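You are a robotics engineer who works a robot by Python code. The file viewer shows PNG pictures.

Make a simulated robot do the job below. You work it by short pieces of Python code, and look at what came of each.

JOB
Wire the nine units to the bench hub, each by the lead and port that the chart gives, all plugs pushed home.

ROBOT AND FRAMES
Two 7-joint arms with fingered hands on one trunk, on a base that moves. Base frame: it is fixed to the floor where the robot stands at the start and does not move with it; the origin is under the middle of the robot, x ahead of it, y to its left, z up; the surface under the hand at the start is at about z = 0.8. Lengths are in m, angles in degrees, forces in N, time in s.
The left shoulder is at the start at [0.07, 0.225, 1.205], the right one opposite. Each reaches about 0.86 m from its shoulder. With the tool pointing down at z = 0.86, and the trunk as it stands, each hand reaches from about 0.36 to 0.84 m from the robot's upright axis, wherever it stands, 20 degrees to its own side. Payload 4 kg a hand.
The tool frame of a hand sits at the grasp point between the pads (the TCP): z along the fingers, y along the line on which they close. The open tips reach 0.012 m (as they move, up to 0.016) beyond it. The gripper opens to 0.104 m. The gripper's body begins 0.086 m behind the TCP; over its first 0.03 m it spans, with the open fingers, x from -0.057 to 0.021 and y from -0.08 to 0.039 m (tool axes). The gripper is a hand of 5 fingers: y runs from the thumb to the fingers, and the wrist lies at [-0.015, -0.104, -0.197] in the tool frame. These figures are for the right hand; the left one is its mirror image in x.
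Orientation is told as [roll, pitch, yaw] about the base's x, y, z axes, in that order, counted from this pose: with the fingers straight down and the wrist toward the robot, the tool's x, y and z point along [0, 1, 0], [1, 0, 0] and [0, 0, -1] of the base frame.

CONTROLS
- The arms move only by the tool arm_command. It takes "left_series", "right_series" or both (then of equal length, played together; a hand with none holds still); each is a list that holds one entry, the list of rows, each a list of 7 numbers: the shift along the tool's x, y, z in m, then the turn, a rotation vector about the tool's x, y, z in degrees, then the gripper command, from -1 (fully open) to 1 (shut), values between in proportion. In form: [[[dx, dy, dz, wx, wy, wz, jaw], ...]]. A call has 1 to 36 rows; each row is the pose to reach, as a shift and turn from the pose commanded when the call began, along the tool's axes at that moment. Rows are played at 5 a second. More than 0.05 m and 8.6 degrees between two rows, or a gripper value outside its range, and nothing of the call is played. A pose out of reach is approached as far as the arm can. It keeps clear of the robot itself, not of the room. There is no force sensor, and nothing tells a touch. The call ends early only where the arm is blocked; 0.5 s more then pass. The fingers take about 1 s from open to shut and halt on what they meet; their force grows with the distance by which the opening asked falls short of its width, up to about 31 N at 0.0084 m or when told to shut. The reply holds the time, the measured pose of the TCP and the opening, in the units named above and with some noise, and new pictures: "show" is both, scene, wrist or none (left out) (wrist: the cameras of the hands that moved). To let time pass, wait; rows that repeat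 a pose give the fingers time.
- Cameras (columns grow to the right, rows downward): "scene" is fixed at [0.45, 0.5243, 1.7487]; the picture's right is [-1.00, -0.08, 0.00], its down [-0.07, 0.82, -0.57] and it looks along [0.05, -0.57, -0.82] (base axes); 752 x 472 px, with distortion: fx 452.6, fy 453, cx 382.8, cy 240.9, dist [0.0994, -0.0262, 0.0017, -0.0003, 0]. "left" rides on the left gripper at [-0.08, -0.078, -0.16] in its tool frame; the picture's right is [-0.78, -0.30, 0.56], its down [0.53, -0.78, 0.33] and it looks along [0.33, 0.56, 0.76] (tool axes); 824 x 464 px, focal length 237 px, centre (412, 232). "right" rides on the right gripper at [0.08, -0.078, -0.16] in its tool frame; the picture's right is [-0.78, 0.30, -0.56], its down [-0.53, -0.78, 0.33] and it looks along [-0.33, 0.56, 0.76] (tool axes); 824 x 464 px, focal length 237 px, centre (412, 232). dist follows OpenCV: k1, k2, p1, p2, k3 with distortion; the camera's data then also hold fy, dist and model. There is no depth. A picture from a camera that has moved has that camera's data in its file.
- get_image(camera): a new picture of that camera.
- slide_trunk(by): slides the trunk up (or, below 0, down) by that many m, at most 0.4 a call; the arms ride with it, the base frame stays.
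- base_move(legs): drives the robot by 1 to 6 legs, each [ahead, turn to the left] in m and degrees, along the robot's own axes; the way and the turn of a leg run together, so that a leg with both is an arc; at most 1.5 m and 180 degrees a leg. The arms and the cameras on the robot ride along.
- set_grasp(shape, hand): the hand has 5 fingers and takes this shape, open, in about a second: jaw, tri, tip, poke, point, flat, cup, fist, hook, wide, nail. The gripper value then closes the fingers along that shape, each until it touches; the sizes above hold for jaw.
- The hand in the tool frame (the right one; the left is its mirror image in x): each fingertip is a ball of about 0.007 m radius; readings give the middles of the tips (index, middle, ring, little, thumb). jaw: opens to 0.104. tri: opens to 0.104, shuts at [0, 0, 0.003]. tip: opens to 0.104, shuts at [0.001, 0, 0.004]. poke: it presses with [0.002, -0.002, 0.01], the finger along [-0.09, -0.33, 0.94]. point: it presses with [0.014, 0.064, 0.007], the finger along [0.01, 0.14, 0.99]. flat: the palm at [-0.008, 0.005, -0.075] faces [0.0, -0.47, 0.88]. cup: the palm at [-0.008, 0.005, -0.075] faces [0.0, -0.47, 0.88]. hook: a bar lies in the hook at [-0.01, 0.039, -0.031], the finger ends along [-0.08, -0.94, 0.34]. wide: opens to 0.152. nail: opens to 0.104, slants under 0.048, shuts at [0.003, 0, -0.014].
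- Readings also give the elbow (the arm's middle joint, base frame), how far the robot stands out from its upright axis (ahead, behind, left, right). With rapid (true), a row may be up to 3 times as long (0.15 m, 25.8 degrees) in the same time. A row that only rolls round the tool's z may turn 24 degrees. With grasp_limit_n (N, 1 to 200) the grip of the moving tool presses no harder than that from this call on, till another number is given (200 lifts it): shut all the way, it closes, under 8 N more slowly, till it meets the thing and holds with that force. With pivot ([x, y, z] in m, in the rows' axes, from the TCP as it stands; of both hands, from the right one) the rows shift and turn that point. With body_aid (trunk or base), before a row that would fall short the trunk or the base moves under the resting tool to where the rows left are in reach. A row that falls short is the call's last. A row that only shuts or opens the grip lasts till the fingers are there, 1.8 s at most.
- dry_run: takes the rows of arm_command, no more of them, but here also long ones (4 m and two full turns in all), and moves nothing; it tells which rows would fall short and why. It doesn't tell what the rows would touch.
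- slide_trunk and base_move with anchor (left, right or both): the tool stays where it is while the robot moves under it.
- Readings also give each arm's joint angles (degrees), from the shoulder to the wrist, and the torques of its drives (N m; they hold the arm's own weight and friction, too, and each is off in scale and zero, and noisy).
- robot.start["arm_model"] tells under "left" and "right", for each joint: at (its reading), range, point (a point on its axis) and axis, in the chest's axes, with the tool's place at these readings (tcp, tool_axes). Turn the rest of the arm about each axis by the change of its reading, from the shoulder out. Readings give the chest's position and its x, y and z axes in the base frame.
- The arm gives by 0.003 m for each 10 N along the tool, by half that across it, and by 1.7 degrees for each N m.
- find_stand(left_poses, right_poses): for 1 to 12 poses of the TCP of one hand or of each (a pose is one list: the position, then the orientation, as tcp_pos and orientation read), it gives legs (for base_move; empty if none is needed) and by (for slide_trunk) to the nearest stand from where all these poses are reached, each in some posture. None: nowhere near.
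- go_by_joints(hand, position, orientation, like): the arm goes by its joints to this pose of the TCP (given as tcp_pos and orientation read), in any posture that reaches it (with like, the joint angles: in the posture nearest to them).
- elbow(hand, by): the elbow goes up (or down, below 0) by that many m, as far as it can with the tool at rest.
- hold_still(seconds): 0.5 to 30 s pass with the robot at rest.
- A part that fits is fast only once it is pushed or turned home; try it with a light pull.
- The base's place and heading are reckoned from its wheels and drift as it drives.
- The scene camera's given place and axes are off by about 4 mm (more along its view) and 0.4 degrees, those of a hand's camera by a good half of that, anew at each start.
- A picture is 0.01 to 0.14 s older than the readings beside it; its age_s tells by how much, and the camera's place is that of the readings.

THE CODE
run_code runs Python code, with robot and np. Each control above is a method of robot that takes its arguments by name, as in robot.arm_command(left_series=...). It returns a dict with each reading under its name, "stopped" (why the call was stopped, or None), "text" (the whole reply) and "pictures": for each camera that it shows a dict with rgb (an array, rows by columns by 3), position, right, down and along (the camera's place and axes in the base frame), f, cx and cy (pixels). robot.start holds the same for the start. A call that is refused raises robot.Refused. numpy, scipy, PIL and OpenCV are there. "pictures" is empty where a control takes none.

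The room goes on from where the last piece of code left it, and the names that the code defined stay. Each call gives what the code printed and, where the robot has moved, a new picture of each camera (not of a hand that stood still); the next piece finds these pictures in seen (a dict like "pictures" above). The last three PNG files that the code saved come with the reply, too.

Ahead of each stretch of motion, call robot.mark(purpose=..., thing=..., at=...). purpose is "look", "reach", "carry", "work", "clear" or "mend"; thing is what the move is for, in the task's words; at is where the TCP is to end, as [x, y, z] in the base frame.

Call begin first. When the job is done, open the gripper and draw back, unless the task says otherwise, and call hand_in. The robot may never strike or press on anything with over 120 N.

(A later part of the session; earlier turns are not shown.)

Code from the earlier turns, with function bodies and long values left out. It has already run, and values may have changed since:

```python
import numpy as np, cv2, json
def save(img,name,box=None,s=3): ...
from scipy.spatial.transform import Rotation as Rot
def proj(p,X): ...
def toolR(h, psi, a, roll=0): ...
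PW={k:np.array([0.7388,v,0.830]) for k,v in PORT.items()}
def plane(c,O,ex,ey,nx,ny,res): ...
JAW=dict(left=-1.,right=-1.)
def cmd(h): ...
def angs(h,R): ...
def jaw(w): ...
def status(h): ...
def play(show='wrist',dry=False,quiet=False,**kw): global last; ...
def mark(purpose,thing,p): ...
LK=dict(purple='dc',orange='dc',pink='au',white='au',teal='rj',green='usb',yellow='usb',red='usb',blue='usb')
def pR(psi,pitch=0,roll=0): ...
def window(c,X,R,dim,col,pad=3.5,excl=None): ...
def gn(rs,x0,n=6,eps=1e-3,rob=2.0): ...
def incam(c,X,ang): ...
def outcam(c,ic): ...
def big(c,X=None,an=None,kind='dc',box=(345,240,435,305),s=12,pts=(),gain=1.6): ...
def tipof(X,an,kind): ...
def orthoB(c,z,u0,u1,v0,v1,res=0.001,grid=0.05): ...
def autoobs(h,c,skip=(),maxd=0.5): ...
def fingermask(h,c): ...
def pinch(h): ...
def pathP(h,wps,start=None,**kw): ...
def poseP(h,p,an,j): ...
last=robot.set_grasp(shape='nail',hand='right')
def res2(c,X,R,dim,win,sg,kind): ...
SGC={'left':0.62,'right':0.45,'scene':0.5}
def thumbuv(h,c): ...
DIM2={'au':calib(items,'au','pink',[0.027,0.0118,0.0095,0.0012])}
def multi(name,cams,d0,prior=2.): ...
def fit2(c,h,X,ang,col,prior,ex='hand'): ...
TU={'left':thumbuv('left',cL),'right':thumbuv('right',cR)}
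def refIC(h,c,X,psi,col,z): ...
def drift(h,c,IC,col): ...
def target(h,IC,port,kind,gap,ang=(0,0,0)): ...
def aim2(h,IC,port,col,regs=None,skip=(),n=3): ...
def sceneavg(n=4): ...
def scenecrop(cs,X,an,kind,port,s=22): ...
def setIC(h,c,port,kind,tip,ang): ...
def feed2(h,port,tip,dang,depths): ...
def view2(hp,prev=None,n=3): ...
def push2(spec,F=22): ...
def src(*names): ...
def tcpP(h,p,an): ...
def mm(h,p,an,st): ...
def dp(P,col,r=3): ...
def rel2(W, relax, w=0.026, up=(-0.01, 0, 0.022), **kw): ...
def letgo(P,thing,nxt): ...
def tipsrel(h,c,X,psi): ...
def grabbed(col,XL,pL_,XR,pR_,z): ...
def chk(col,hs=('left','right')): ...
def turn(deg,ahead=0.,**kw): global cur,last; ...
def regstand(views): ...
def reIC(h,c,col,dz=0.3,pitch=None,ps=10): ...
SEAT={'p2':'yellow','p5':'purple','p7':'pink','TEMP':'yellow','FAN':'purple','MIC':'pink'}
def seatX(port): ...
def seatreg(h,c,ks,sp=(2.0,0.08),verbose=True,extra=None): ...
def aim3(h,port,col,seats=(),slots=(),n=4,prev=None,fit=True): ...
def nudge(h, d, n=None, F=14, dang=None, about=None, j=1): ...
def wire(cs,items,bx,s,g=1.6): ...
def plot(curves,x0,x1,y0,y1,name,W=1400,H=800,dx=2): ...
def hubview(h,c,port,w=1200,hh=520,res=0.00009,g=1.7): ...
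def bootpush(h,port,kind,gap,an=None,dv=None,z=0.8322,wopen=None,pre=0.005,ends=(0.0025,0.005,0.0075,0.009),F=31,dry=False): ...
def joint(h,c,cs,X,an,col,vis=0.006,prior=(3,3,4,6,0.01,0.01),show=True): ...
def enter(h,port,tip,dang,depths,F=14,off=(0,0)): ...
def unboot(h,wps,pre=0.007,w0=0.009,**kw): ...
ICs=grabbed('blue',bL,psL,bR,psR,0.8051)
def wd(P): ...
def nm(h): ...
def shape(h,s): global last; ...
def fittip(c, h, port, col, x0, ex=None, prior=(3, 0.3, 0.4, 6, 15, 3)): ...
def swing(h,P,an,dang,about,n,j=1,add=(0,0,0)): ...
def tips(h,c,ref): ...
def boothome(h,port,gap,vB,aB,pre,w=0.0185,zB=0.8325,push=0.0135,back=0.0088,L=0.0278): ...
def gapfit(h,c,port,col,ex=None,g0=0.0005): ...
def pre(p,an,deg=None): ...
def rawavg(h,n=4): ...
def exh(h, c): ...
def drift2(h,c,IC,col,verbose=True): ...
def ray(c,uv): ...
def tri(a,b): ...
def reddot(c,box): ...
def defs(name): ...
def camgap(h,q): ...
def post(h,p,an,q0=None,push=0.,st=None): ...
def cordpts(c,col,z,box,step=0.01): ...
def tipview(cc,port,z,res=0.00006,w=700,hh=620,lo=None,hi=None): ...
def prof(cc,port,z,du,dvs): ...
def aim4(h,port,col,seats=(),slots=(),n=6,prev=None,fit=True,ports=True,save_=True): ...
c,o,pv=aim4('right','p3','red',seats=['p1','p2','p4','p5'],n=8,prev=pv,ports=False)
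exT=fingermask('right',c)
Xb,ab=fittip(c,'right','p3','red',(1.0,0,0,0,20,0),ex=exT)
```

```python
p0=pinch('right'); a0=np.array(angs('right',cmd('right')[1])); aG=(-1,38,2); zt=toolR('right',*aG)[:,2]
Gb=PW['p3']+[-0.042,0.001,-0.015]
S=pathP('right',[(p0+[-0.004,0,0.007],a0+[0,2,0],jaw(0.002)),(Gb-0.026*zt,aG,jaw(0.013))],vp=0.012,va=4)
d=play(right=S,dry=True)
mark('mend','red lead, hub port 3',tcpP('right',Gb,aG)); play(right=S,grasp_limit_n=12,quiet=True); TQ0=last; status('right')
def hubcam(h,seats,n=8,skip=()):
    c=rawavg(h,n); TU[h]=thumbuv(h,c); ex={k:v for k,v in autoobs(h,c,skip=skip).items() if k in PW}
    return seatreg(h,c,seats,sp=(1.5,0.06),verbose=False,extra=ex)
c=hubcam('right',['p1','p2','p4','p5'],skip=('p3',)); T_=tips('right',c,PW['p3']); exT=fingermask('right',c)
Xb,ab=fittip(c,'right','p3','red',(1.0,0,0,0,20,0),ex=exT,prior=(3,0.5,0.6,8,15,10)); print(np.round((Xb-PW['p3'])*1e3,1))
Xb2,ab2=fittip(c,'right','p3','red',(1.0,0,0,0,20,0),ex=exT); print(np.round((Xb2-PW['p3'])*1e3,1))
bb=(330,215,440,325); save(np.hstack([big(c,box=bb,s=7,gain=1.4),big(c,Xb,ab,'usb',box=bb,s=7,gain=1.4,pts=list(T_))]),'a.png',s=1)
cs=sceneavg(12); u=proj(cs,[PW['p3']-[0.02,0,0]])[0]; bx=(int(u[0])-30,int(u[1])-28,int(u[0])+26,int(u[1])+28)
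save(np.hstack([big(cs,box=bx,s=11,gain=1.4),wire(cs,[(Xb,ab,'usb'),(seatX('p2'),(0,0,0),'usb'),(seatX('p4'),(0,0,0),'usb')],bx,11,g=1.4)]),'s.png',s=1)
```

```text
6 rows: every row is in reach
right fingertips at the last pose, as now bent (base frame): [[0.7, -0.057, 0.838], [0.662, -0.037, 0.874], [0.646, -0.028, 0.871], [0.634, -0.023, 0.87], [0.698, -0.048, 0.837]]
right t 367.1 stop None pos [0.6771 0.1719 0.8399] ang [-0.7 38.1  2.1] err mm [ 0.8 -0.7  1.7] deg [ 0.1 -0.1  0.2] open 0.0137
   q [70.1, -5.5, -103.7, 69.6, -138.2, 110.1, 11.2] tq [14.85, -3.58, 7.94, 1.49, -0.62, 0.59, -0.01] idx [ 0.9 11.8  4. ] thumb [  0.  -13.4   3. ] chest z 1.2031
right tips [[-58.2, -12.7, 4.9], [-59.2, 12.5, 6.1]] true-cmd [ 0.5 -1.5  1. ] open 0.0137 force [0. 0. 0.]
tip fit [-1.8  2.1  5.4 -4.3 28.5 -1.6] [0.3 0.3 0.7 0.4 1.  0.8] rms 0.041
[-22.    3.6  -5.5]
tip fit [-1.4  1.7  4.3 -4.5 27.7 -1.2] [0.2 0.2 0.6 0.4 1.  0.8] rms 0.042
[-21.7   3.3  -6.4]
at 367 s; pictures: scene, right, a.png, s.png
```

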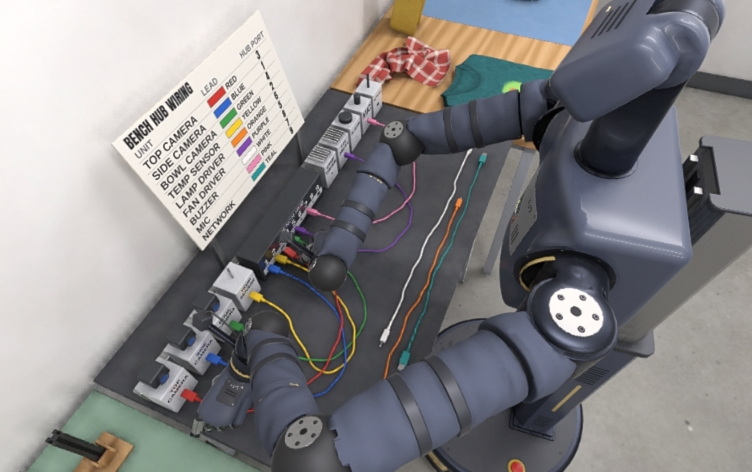

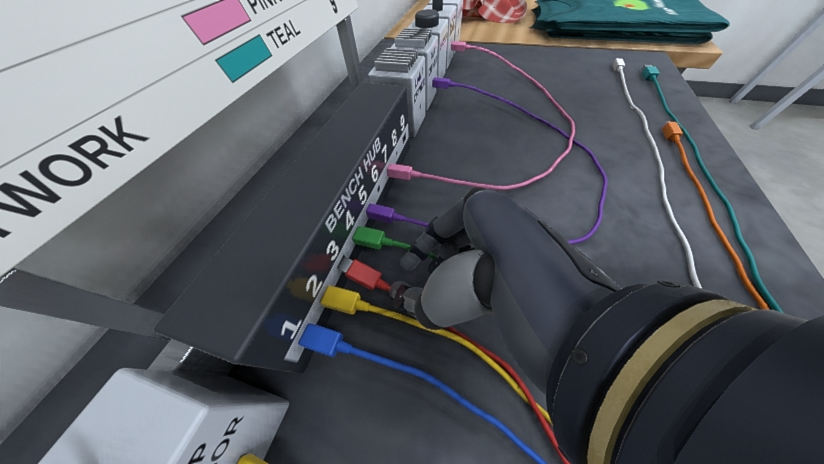

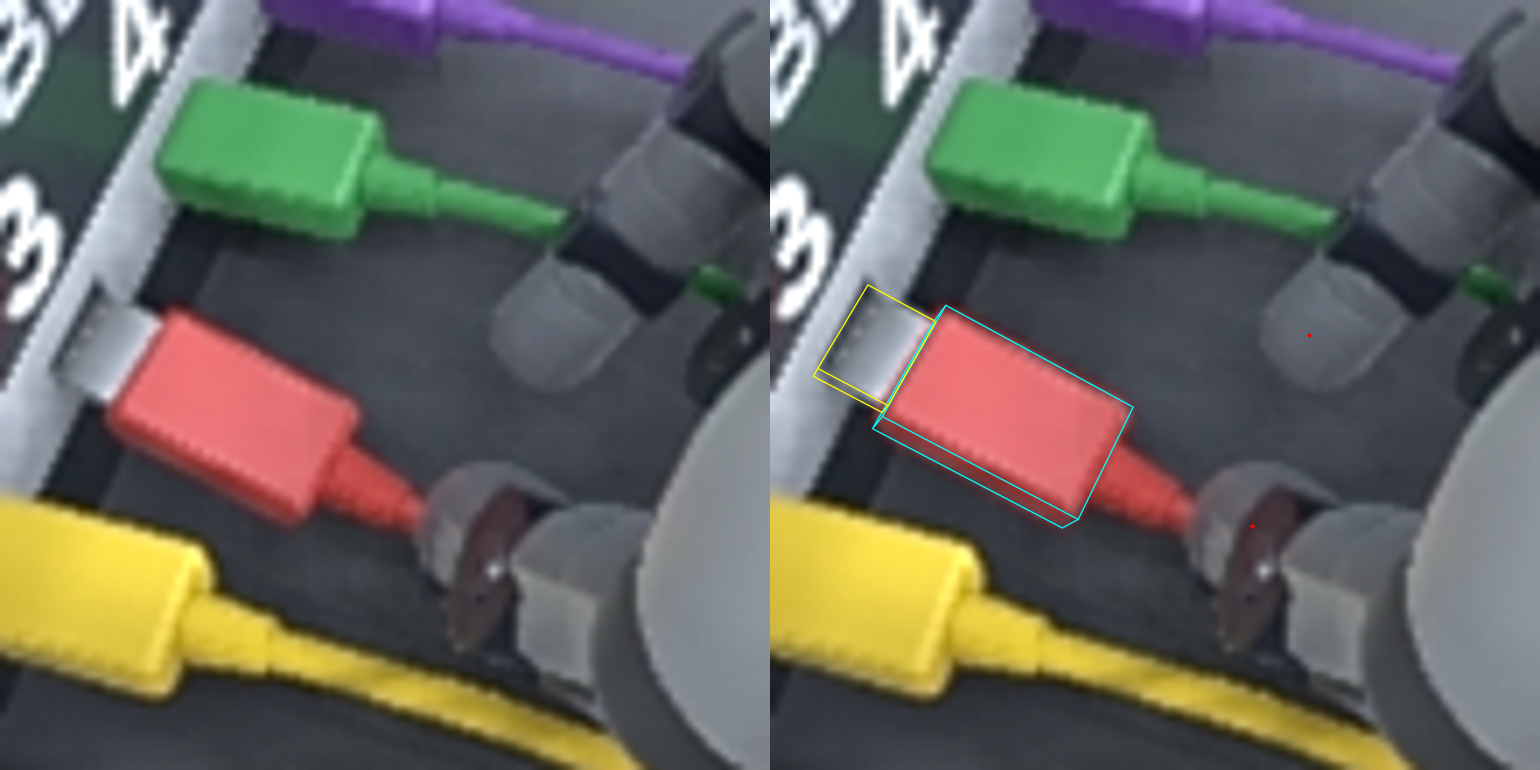

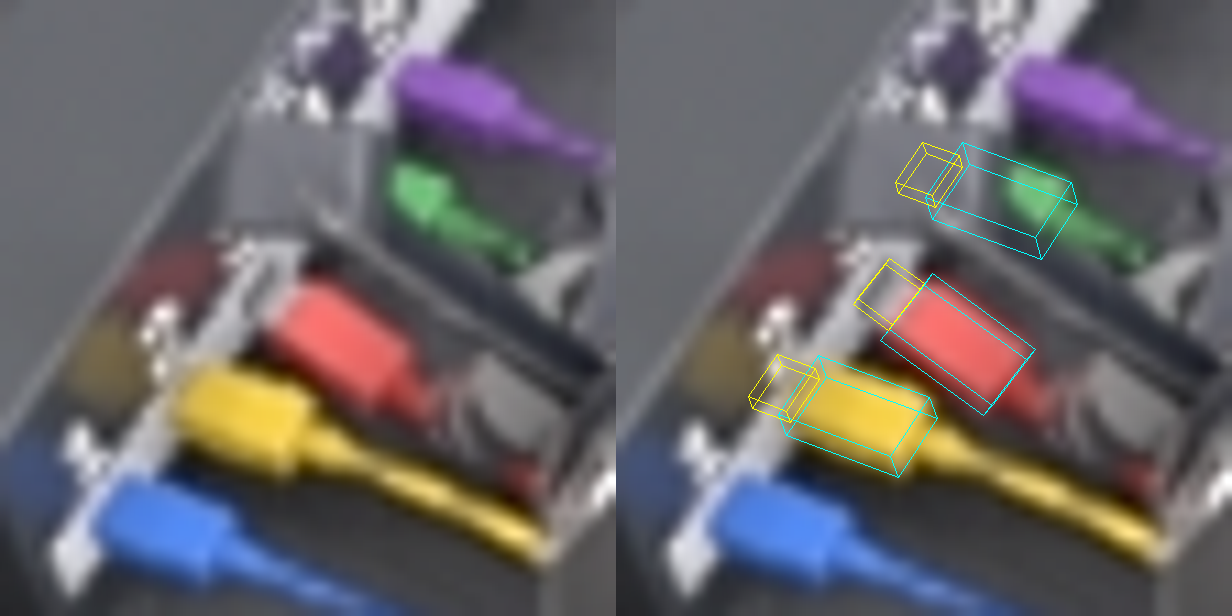

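```python
Xb,ab=fittip(c,'right','p3','red',(1.0,0,0.4,-3,25,0),ex=exT,prior=(3,0.02,0.02,8,15,3)); print(np.round((Xb-PW['p3'])*1e3,1))
Xb1,ab1=fittip(c,'right','p3','red',(1.0,0,0.4,0,25,0),ex=exT,prior=(3,0.02,0.02,0.05,15,3)); print(np.round((Xb1-PW['p3'])*1e3,1))
for X_,a_ in((Xb,ab),(Xb1,ab1)): print('boot',np.round((X_-pR(*a_)[:,0]*0.0215-PW['p3'])*1e3,1))
cl=rawavg('left',2); save(cl['rgb'],'s.png',s=1)
save(np.hstack([big(c,Xb,ab,'usb',box=bb,s=7,gain=1.4,pts=[Xb-pR(*ab)[:,0]*0.0215]),big(c,Xb1,ab1,'usb',box=bb,s=7,gain=1.4,pts=[Xb1-pR(*ab1)[:,0]*0.0215])]),'a.png',s=1)
for a_ in((-3,44,11),(-3,44,6),(-1,19,11),(-1,19,6)):
    print(a_,post('right',PW['p3']+([-0.040,0.002,-0.019] if a_[1]>30 else [-0.042,0,0]),a_),post('right',PW['p3']+[-0.048,0.001,-0.010],a_)[2:4])
```

```text
tip fit [ 0.2  0.   0.4 -6.2 24.3 -0. ] [0.  0.  0.  0.2 0.7 0.9] rms 0.048
[-20.6   2.3  -9.1]
tip fit [-0.8  0.2  0.4 -0.5 38.5 -5.3] [0.1 0.  0.  0.1 0.5 1. ] rms 0.072
[-18.7   0.4 -13.9]
boot [-40.1   4.4 -17.9]
boot [-35.6   0.5 -27.3]
(-3, 44, 11) ([67, -4, -104, 67, -143, 102, 19], np.float64(0.0), 'marg', 12.8, 'camgap', 0.1, 'elbow z', np.float64(1.07)) ('marg', 10.7)
(-3, 44, 6) ([67, -7, -106, 63, -143, 104, 16], np.float64(0.0001), 'marg', 10.7, 'camgap', 0.101, 'elbow z', np.float64(1.07)) ('marg', 8.5)
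(-1, 19, 11) ([72, -1, -94, 65, -126, 101, -5], np.float64(0.0), 'marg', 13.6, 'camgap', 0.105, 'elbow z', np.float64(1.098)) ('marg', 14.0)
(-1, 19, 6) ([72, -4, -96, 60, -127, 104, -7], np.float64(0.0), 'marg', 10.9, 'camgap', 0.105, 'elbow z', np.float64(1.1)) ('marg', 11.3)
at 367 s; pictures: s.png, a.png
```

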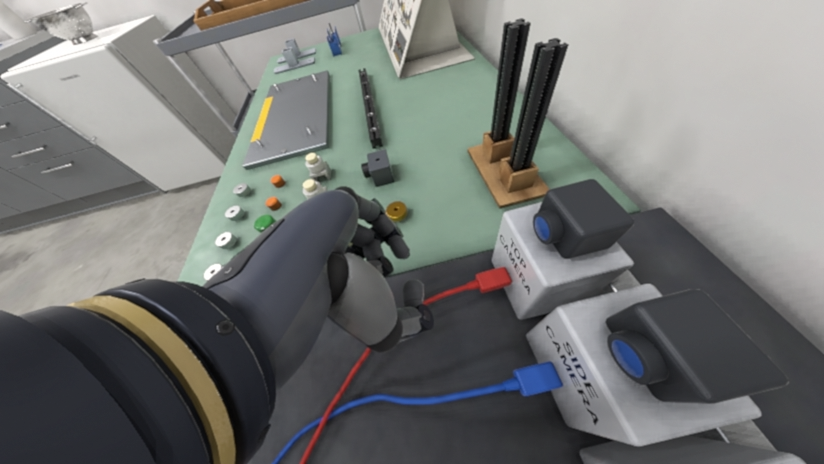

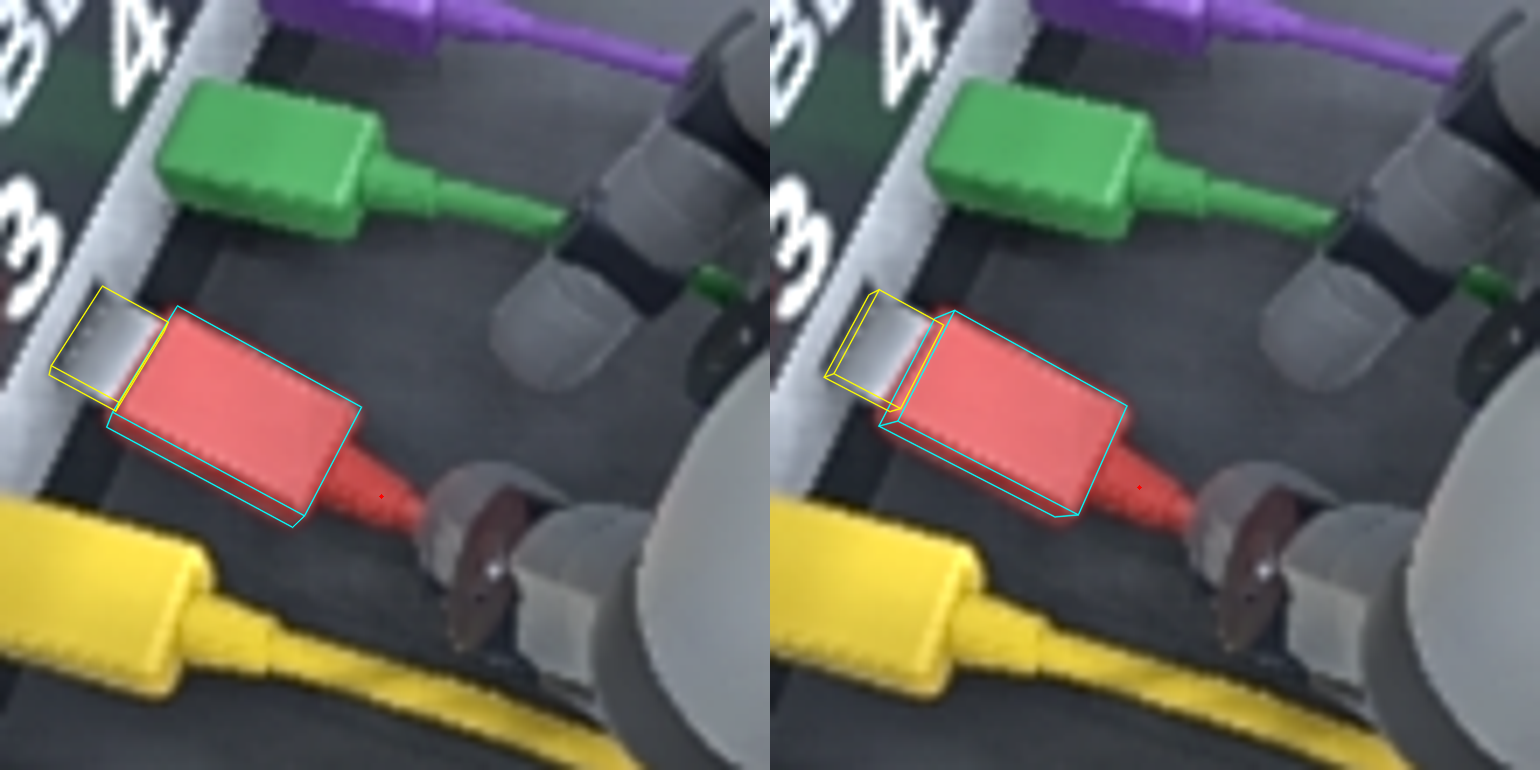

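```python
cA,exA=c,exT
aG=(-5,43,10); zt=toolR('right',*aG)[:,2]; Gb=PW['p3']+np.array([-40.3,4.4,-18.8])*1e-3; e=np.array([0.0005,0.0012,-0.001])
S=pathP('right',[(Gb+e-0.012*zt,aG,jaw(0.0137))],vp=0.007,va=4); S=[(p_,R_,JAW['right']) for p_,R_,_ in S]
d=play(right=S,dry=True); play(right=S,quiet=True); status('right')
c=hubcam('right',['p1','p2','p4','p5'],skip=('p3',)); T_=tips('right',c,PW['p3']); exT=fingermask('right',c)
def fitmulti(views,col,X,an,prior,h='right'):
    kind=LK[col]; dim=DIM2[kind]; x=np.zeros(6); an=np.array(an,float); prior=np.array(prior,float)
    f=lambda x:(X+x[:3]*1e-3,pR(*(an+x[3:])))
    for rep in range(2):
        ws=[window(c_,*f(x),dim[:3],col,pad=3 if rep==0 else 2.2,excl=ex_) for c_,ex_ in views]
        rs=lambda x:np.r_[np.concatenate([res2(c_,*f(x),dim,w,SGC[h],kind)/0.1 for (c_,_),w in zip(views,ws)]),x/prior]
        x,sd=gn(rs,x,n=7,eps=0.02,rob=1.0)
    return f(x)[0],an+x[3:],sd
Xm,am,sd=fitmulti([(cA,exA),(c,exT)],'red',Xb,ab,[4,4,4,8,10,5]); print(np.round((Xm-PW['p3'])*1e3,1),np.round(am,1),np.round(sd,1),'tip',np.round((tipof(Xm,am,'usb')-PW['p3'])*1e3,1),'boot',np.round((Xm-pR(*am)[:,0]*0.0215-PW['p3'])*1e3,1))
Xb2,ab2=fittip(c,'right','p3','red',(0.5,0,0.4,-6,24,0),ex=exT,prior=(3,0.02,0.02,8,15,3)); print('boot',np.round((Xb2-pR(*ab2)[:,0]*0.0215-PW['p3'])*1e3,1))
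save(np.hstack([big(c,box=bb,s=7,gain=1.4),big(c,Xb,ab,'usb',box=bb,s=7,gain=1.4,pts=list(T_)+[Gb])]),'a.png',s=1)
```

```text
5 rows: every row is in reach
right fingertips at the last pose, as now bent (base frame): [[0.706, -0.064, 0.818], [0.672, -0.037, 0.851], [0.658, -0.027, 0.847], [0.646, -0.02, 0.844], [0.715, -0.039, 0.823]]
right t 368.6 stop None pos [0.6866 0.1771 0.8225] ang [-4.8 43.3  9.8] err mm [0.4 0.1 1.3] deg [-0.2 -0.3  0.1] open 0.0125
   q [67.4, -5.4, -103.0, 67.3, -141.8, 105.4, 19.8] tq [15.5, -2.7, 7.63, 2.09, -0.76, 0.39, -0.09] idx [ 0.9 11.8  4. ] thumb [  0.  -13.4   3. ] chest z 1.2031
right tips [[-48.9, -7.4, -13.9], [-48.2, 17.4, -9.5]] true-cmd [ 0.6 -0.9  0.3] open 0.0125 force [-0.5 -0.7  0.4]
[-21.8   3.4  -5.9] [-4.2 29.8 -0.2] [0.1 0.1 0.3 0.2 0.7 0.6] tip [-1.9  1.9  5.5] boot [-40.4   4.7 -16.6]
tip fit [ 0.4  0.   0.4 -5.8 25.8  1.7] [0.  0.  0.  0.2 0.7 0.8] rms 0.053
boot [-39.4   4.  -19. ]
at 369 s; pictures: scene, right, a.png
```

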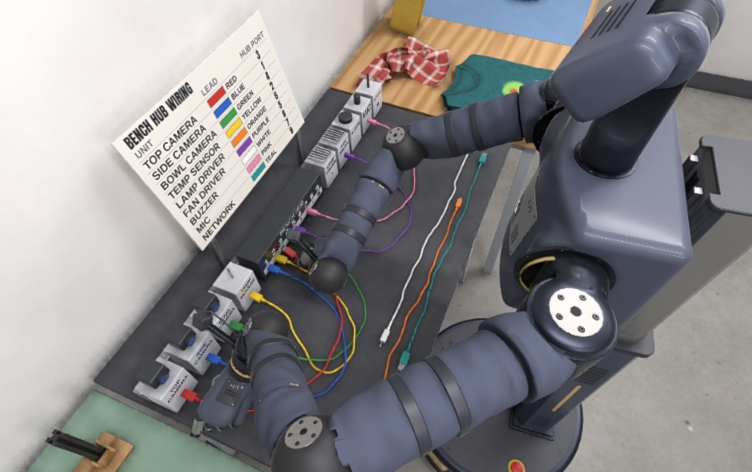

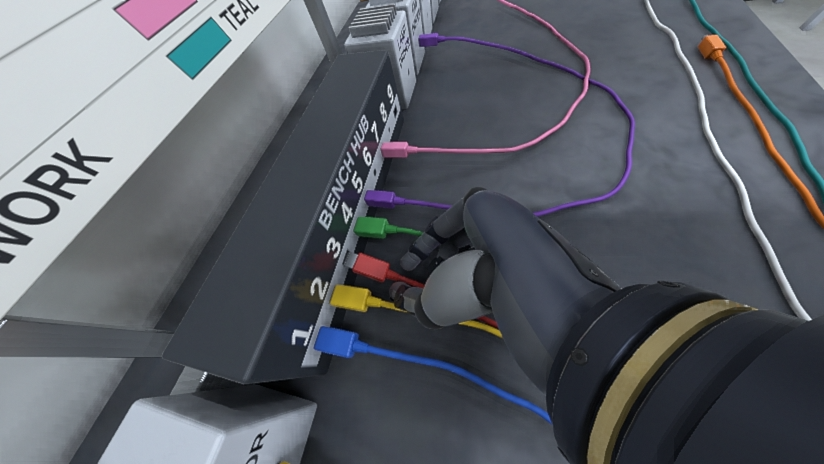

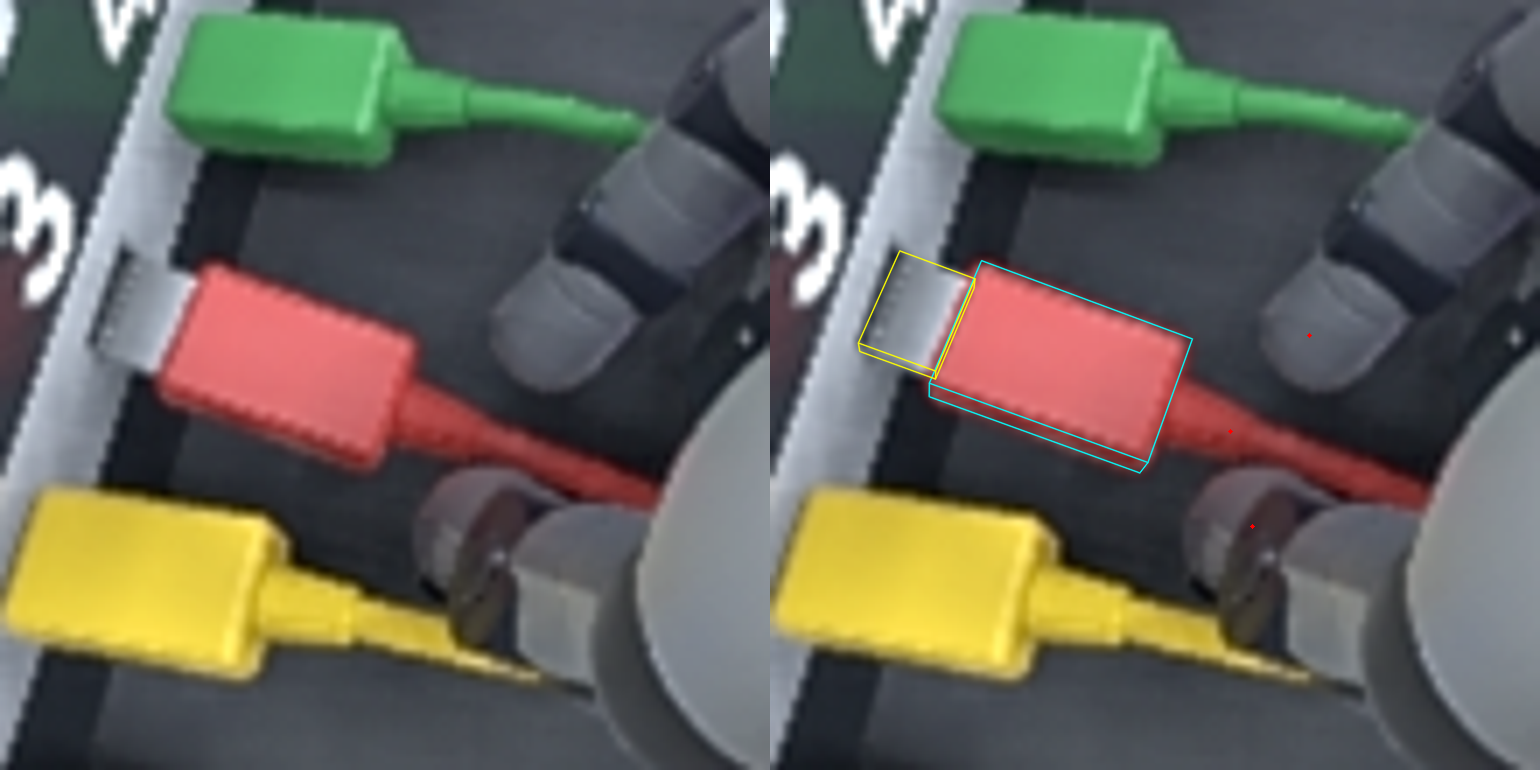

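```python
G3=pinch('right')+np.array([7.8,-0.7,-7.9])*1e-3; j0=JAW['right']
S=[poseP('right',pinch('right')*(1-t)+G3*t,aG,j0) for t in(0.3,0.65,0.9,1.0)]+[poseP('right',G3,aG,jaw(0.006)),poseP('right',G3,aG,1),poseP('right',G3,aG,1)]
play(right=S,grasp_limit_n=12,quiet=True); status('right')
c=hubcam('right',['p1','p2','p4','p5'],skip=('p3',)); T_=tips('right',c,PW['p3']); exT=fingermask('right',c)
Xb2,ab2=fittip(c,'right','p3','red',(0.5,0,0.4,-6,24,0),ex=exT,prior=(3,0.02,0.02,8,15,3)); print('boot',np.round((Xb2-pR(*ab2)[:,0]*0.0215-PW['p3'])*1e3,1))
save(np.hstack([big(c,box=bb,s=7,gain=1.4),big(c,Xb2,ab2,'usb',box=bb,s=7,gain=1.4,pts=list(T_))]),'a.png',s=1)
```

```text
right t 371.1 stop None pos [0.6928 0.1766 0.8132] ang [-4.8 43.3  9.7] err mm [-1.2  0.3 -0.1] deg [-0.3 -0.3  0.1] open 0.0
   q [66.9, -6.0, -103.5, 64.6, -142.1, 103.5, 18.8] tq [15.66, -3.1, 7.51, 1.76, -0.87, 0.45, -0.06] idx [0.9 7.5 5. ] thumb [ 0.5 -7.5  2.5] chest z 1.2031
right tips [[-40.4, -4.0, -22.0], [-41.2, 10.6, -18.0]] true-cmd [ 0.2 -1.1  0.1] open 0.0 force [-0.9 -0.6  0.1]
tip fit [-2.8 -1.9  0.4 -6.1  9.8  9.7] [0.1 0.1 0.  0.3 0.8 0.5] rms 0.056
boot [-46.4   2.8  -7.1]
at 371 s; pictures: scene, right, a.png
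```

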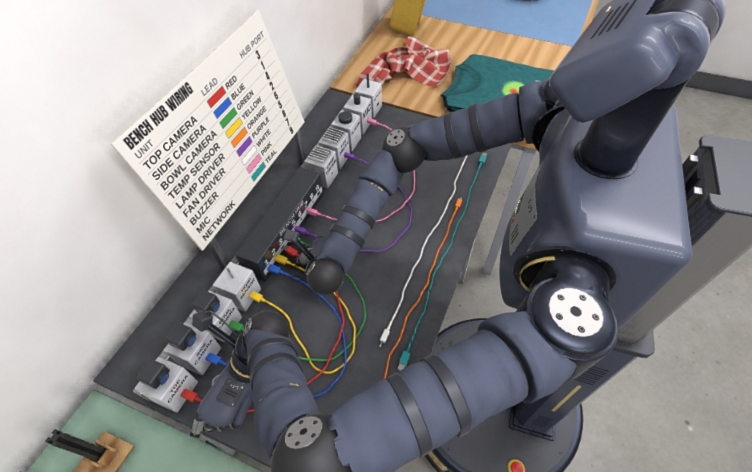

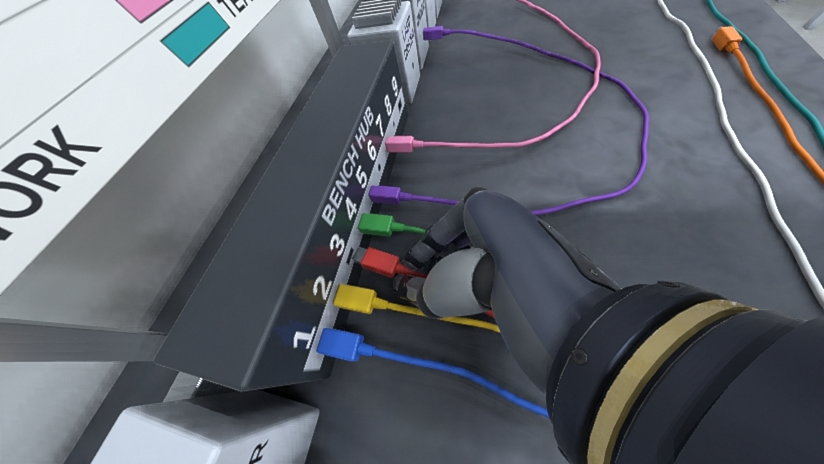

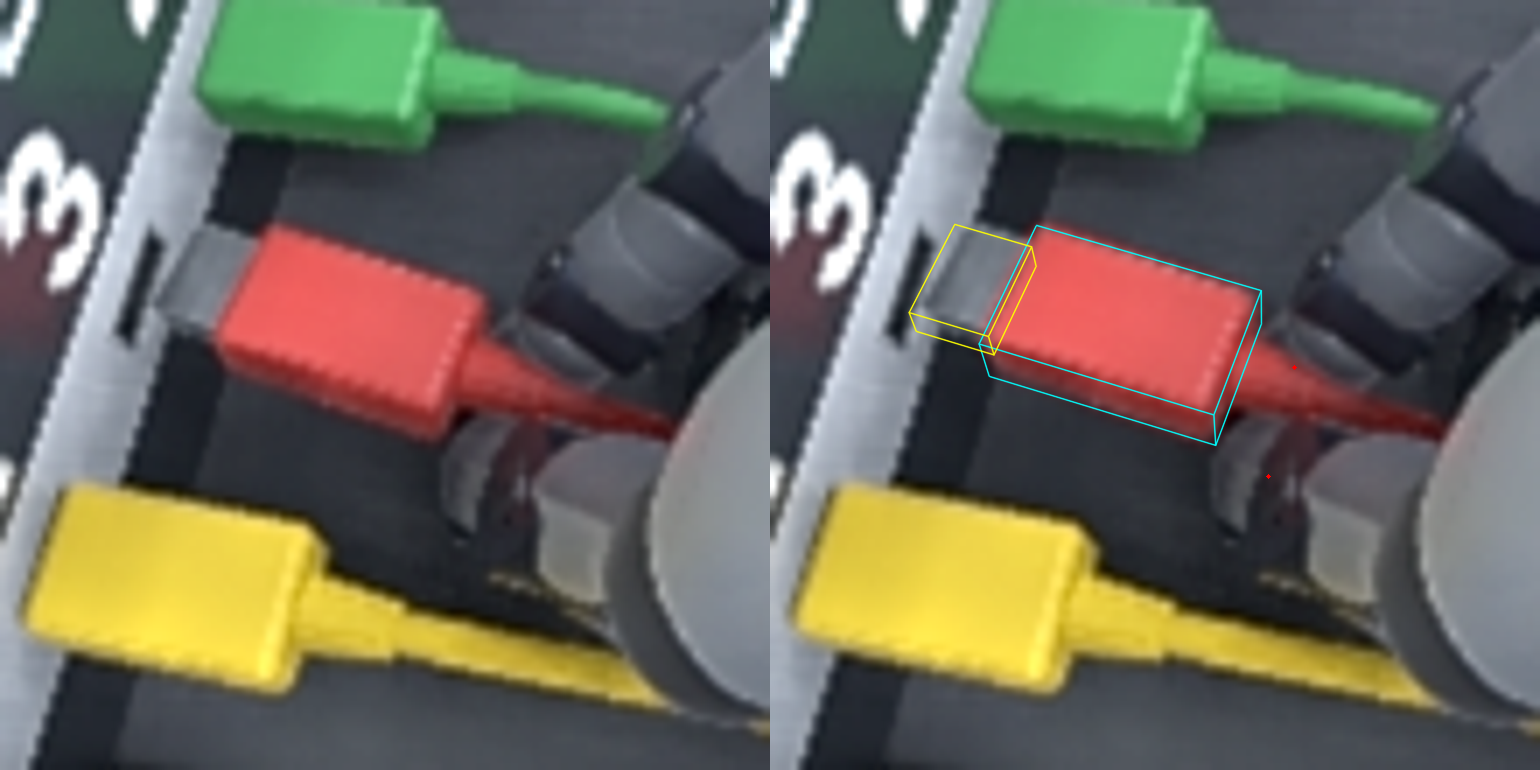

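```python
def faceview(cc,port,w=760,hh=560,res=0.00005,du=0.,g=1.3):
    X=PW[port]; im=plane(cc,[X[0]+du,X[1],X[2]-0.002],[0,-1,0],[0,0,-1],w,hh,res); im=np.clip(im*g,0,255).astype(np.uint8).copy()
    for dv in range(-15,16,5):
        x=int(w/2-dv*1e-3/res); cv2.line(im,(x,0),(x,14),(255,0,0),1); cv2.putText(im,str(dv),(x+2,26),0,0.45,(255,0,0),1)
    for dz in range(-14,12,2):
        y=int(hh/2-(dz+2)*1e-3/res); cv2.line(im,(0,y),(14,y),(255,0,0),1); cv2.putText(im,str(dz),(16,y+4),0,0.45,(255,0,0),1)
    return im
c=hubcam('right',['p1','p2','p4','p5'],n=12); print(np.round((c['position']-PW['p3'])*1e3))
Xf,af=fittip(c,'right','p3','red',(-0.6,-3,-3.5,-6,14,9),ex=exT,prior=(0.02,5,8,8,15,10)); print('boot',np.round((Xf-pR(*af)[:,0]*0.0215-PW['p3'])*1e3,1))
Xg,ag=fittip(c,'right','p3','red',(-0.6,-3,-3.5,-6,14,9),ex=exT,prior=(5,5,8,8,15,10)); print('boot',np.round((Xg-pR(*ag)[:,0]*0.0215-PW['p3'])*1e3,1))
for p_ in('p1','p2','p4'): fittip(c,'right',p_,SEAT[p_],(9.2,0,0,0,0,0),prior=(0.3,0.3,0.1,8,15,10))
cs=sceneavg(20)
save(np.hstack([faceview(c,'p3'),faceview(cs,'p3')]),'a.png',s=1)
save(np.hstack([big(cs,box=bx,s=11,gain=1.4),wire(cs,[(Xf,af,'usb'),(seatX('p2'),(0,0,0),'usb'),(seatX('p4'),(0,0,0),'usb')],bx,11,g=1.4)]),'s.png',s=1)
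```

```text
[-92.  55. 165.]
tip fit [-0.6 -4.5 -4.6 -7.8 10.3  8.5] [0.  0.1 0.3 0.3 0.9 0.6] rms 0.045
boot [-44.    1.5 -12.6]
tip fit [-1.6 -3.7 -2.3 -7.6 11.1  8.8] [0.2 0.2 0.5 0.3 0.9 0.6] rms 0.045
boot [-44.9   2.2 -10.9]
tip fit [10.  -0.2  0.  -0.1  4.9 -4.4] [0.1 0.  0.1 0.1 0.9 0.5] rms 0.047
tip fit [8.9 0.1 0.  0.2 4.3 0.2] [0.1 0.1 0.1 0.2 1.  0.6] rms 0.055
tip fit [9.7 0.1 0.  3.1 6.3 2.5] [0.1 0.1 0.1 0.4 0.7 0.5] rms 0.055
at 371 s; pictures: a.png, s.png
```

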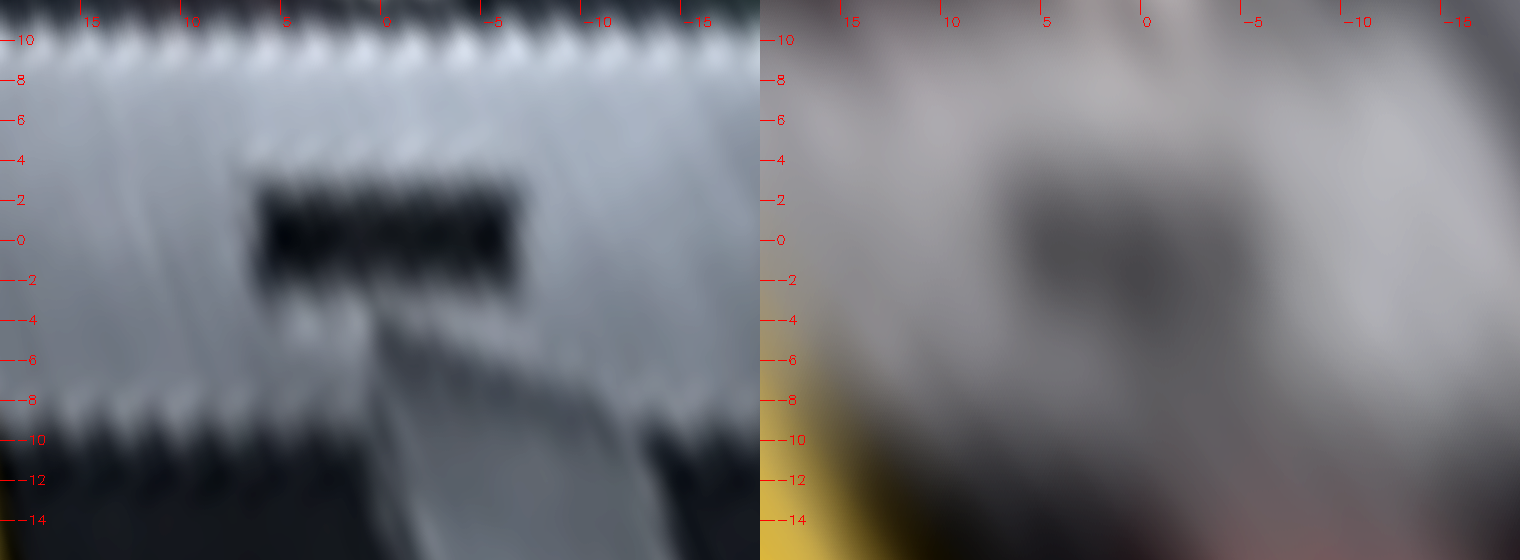

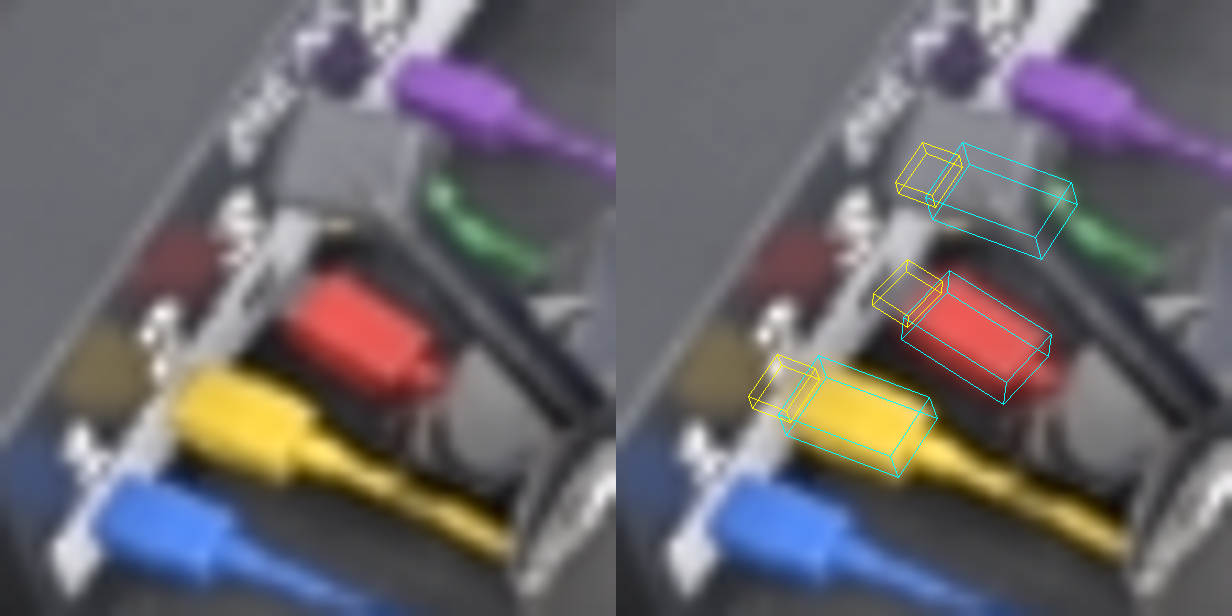

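```python
def realign(h,port,tip,ang,tip2,ang2=(0,0,0),n=6,back=1.2):
    # plug's tip (mm from the port) and angles now -> wanted
    p0,R0=cmd(h); T0=PW[port]+np.array(tip)*1e-3; T1=PW[port]+np.array(tip2)*1e-3; rvv=Rot.from_matrix(pR(*ang2)@pR(*ang).T).as_rotvec(); S=[]
    w=np.minimum(1,np.minimum((np.arange(n)+1)/1.8,(n-np.arange(n))/2.2)); ts=np.cumsum(w)/w.sum()
    for t in ts:
        D=Rot.from_rotvec(rvv*t).as_matrix(); S.append((T0+(T1-T0)*t-[back*1e-3*np.sin(np.pi*min(1,t+0.15))*(t<1),0,0]+D@(p0-T0),D@R0,1))
    return S
aN=np.array([-7.5,11,8.5]); tN=np.array([-0.8,-4.8,-5.6]); ICs['right']=incam(c,PW['p3']+tN*1e-3-pR(*aN)[:,0]*0.023,aN); oo=drift2('right',c,ICs['right'],'red')
S=realign('right','p3',tN,aN,(-2.8,0,0),n=7); print(np.round(angs('right',S[-1][1]),1)); d=play(right=S,dry=True)
play(right=S,grasp_limit_n=12,quiet=True); status('right')
c=hubcam('right',['p1','p2','p4','p5'],n=10); T_=tips('right',c,PW['p3']); exT=fingermask('right',c)
Xp,ap=outcam(c,ICs['right']); print('pred',np.round((tipof(Xp,ap,'usb')-PW['p3'])*1e3,1),np.round(ap,1)); o=drift2('right',c,ICs['right'],'red')
for X_,an_ in o: print('   tip',np.round((tipof(X_,an_,'usb')-PW['p3'])*1e3,1),np.round(an_,1))
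pv=hubview('right',c,'p3'); save(pv,'a.png',s=1.15)
save(np.hstack([big(c,box=bb,s=7,gain=1.4),big(c,*o[2],'usb',box=bb,s=7,gain=1.4,pts=list(T_))]),'s.png',s=1)
```

```text
shift [0.7 0.1 0. ] turn [-0.2 -0.  -0. ] [0.2 0.  0. ] 0.046
   shift [-0.   0.5  1.4] turn [-0.5 -1.   0. ] [0.3 0.9 0. ] 0.045
   shift [-0.   0.5  1.4] turn [-0.5 -1.   0. ] [0.3 0.9 0.6] 0.045
[ 0.5 31.8  1.8]
7 rows: every row is in reach
right fingertips at the last pose, as now bent (base frame): [[0.712, -0.061, 0.825], [0.68, -0.042, 0.864], [0.664, -0.033, 0.863], [0.652, -0.029, 0.862], [0.714, -0.048, 0.826]]
right t 373.0 stop None pos [0.6913 0.1731 0.8293] ang [ 0.8 31.8  1.8] err mm [ 1.6 -1.7  2.2] deg [ 0.  -0.   0.2] open 0.0
   q [70.6, -6.3, -102.9, 63.6, -135.0, 105.8, 2.9] tq [15.59, -2.5, 7.52, 1.59, -0.94, 0.51, 0.04] idx [6.1 1.4 3.4] thumb [-0.8 -7.2  3.3] chest z 1.2031
right tips [[-39.7, 0.0, -3.0], [-45.8, 8.6, -6.3]] true-cmd [ 1.8 -1.4  0.8] open 0.0 force [-1.5  0.  -0. ]
pred [-1.4 -0.4  0.4] [ 0.  -0.2  0.2]
   shift [ 4.9 -3.9  0. ] turn [18.9  0.  -0. ] [0.2 0.  0. ] 0.211
   shift [-15.6  24.6  72.7] turn [ 14.4 -16.8  -0. ] [0.7 1.3 0. ] 0.079
   shift [-22.6  36.9  84.4] turn [19.9  5.4 58.3] [0.7 1.4 0.6] 0.1
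   tip [2.3 3.1 0.4] [18.9 -0.2  0.2]
   tip [-18.7  29.6  66.5] [ 14.4 -16.9   0.2]
   tip [-25.5  44.3  87. ] [19.9  5.2 58.5]
at 373 s; pictures: scene, right, a.png, s.png
```

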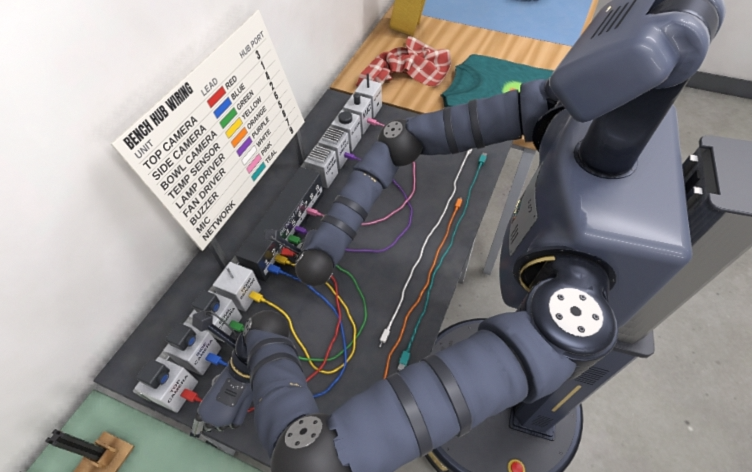

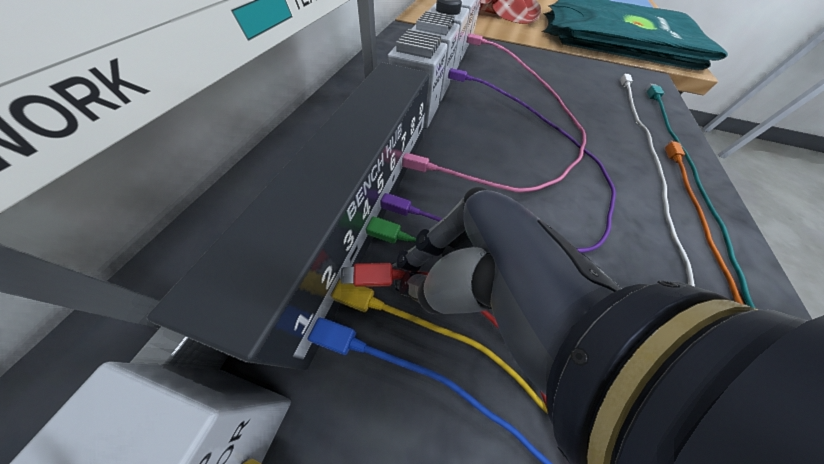

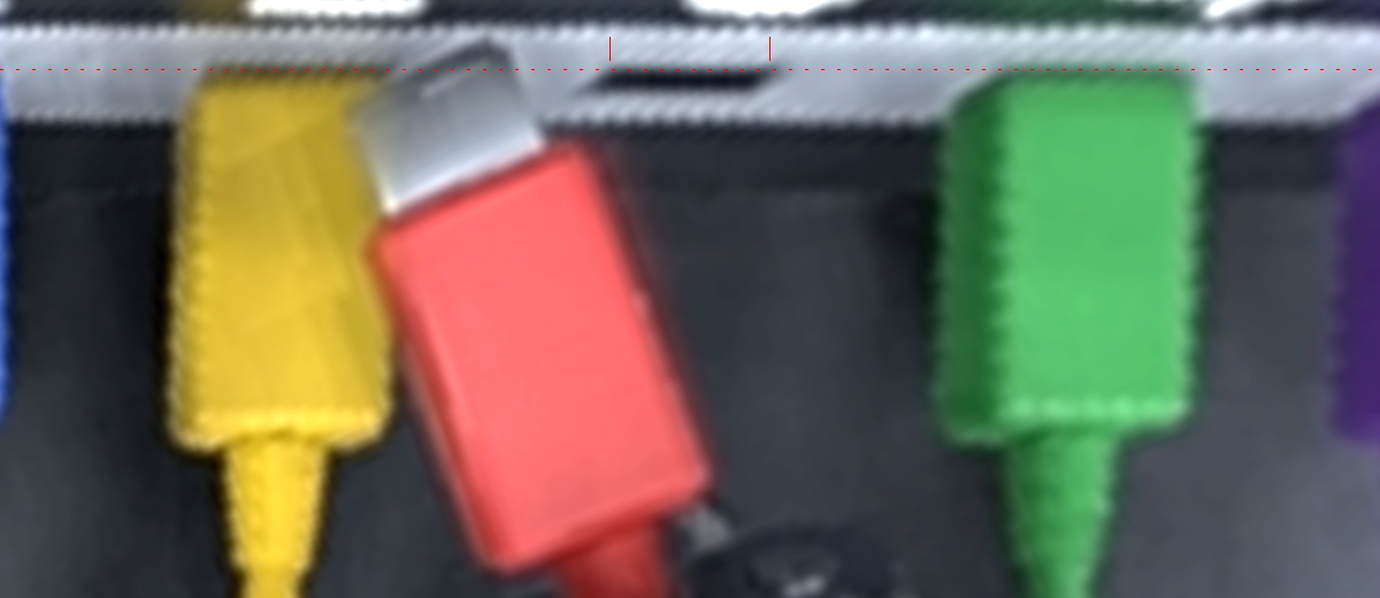

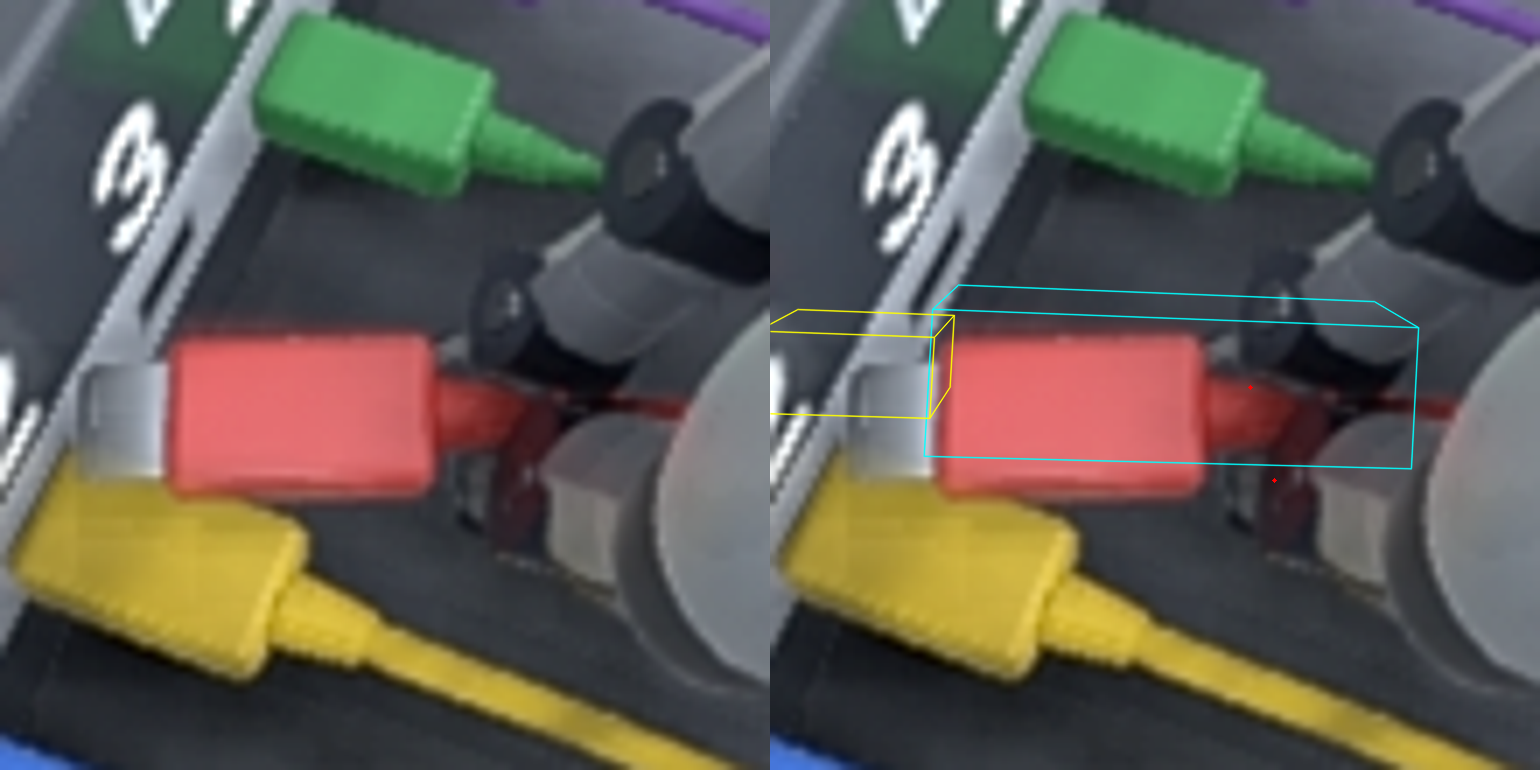

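```python
p0=pinch('right'); a0=np.array(angs('right',cmd('right')[1])); pD=np.array([0.592,0.1765,0.8092]); aD=(2,25,0)
S=pathP('right',[(p0+[-0.012,-0.002,0.002],a0,1),((0.645,0.170,0.830),(1,29,1),1),(pD+[0.010,-0.002,0.010],aD,1),(pD,aD,1)],vp=0.014,va=4)
print(post('right',pD,aD),post('right',(0.605,0.186,0.806),(12,25,0.5))); d=play(right=S,dry=True)
mark('mend','red lead',S[-1][0]); play(right=S,grasp_limit_n=10,quiet=True); status('right')
c=hubcam('right',['p1','p2','p4','p5'],n=4); T_=tips('right',c,pD)
save(np.hstack([big(c,box=bb,s=7,gain=1.4),orthoB(c,0.805,0.53,0.745,0.09,0.27,res=0.000279)[:770]]),'a.png',s=1)
```

```text
([67, -6, -103, 78, -130, 115, 11], np.float64(0.0003), 'marg', 0.0, 'camgap', 0.102, 'elbow z', np.float64(1.069)) ([68, -4, -105, 80, -134, 110, 4], np.float64(0.0), 'marg', 4.9, 'camgap', 0.105, 'elbow z', np.float64(1.075))
10 rows: every row is in reach
right fingertips at the last pose, as now bent (base frame): [[0.622, -0.023, 0.813], [0.584, -0.01, 0.862], [0.568, -0.003, 0.862], [0.556, 0.002, 0.862], [0.616, -0.017, 0.809]]
right t 375.6 stop None pos [0.5886 0.1764 0.8139] ang [ 1.9 25.2  0.1] err mm [-0.1 -0.   2.4] deg [ 0.1 -0.2 -0.1] open 0.0
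   q [66.9, -5.5, -103.1, 78.3, -129.7, 115.3, 11.5] tq [12.89, -3.64, 8.05, 2.8, 0.27, 0.33, -0.15] idx [2.5 0.3 3.4] thumb [-4.  -2.6  3.3] chest z 1.2029
right tips [[1.5, -1.6, 2.2], [-4.5, 1.1, -0.5]] true-cmd [ 1.1 -1.3  1.8] open 0.0 force [ 4.  -0.3  1.3]
at 376 s; pictures: scene, right, a.png
```

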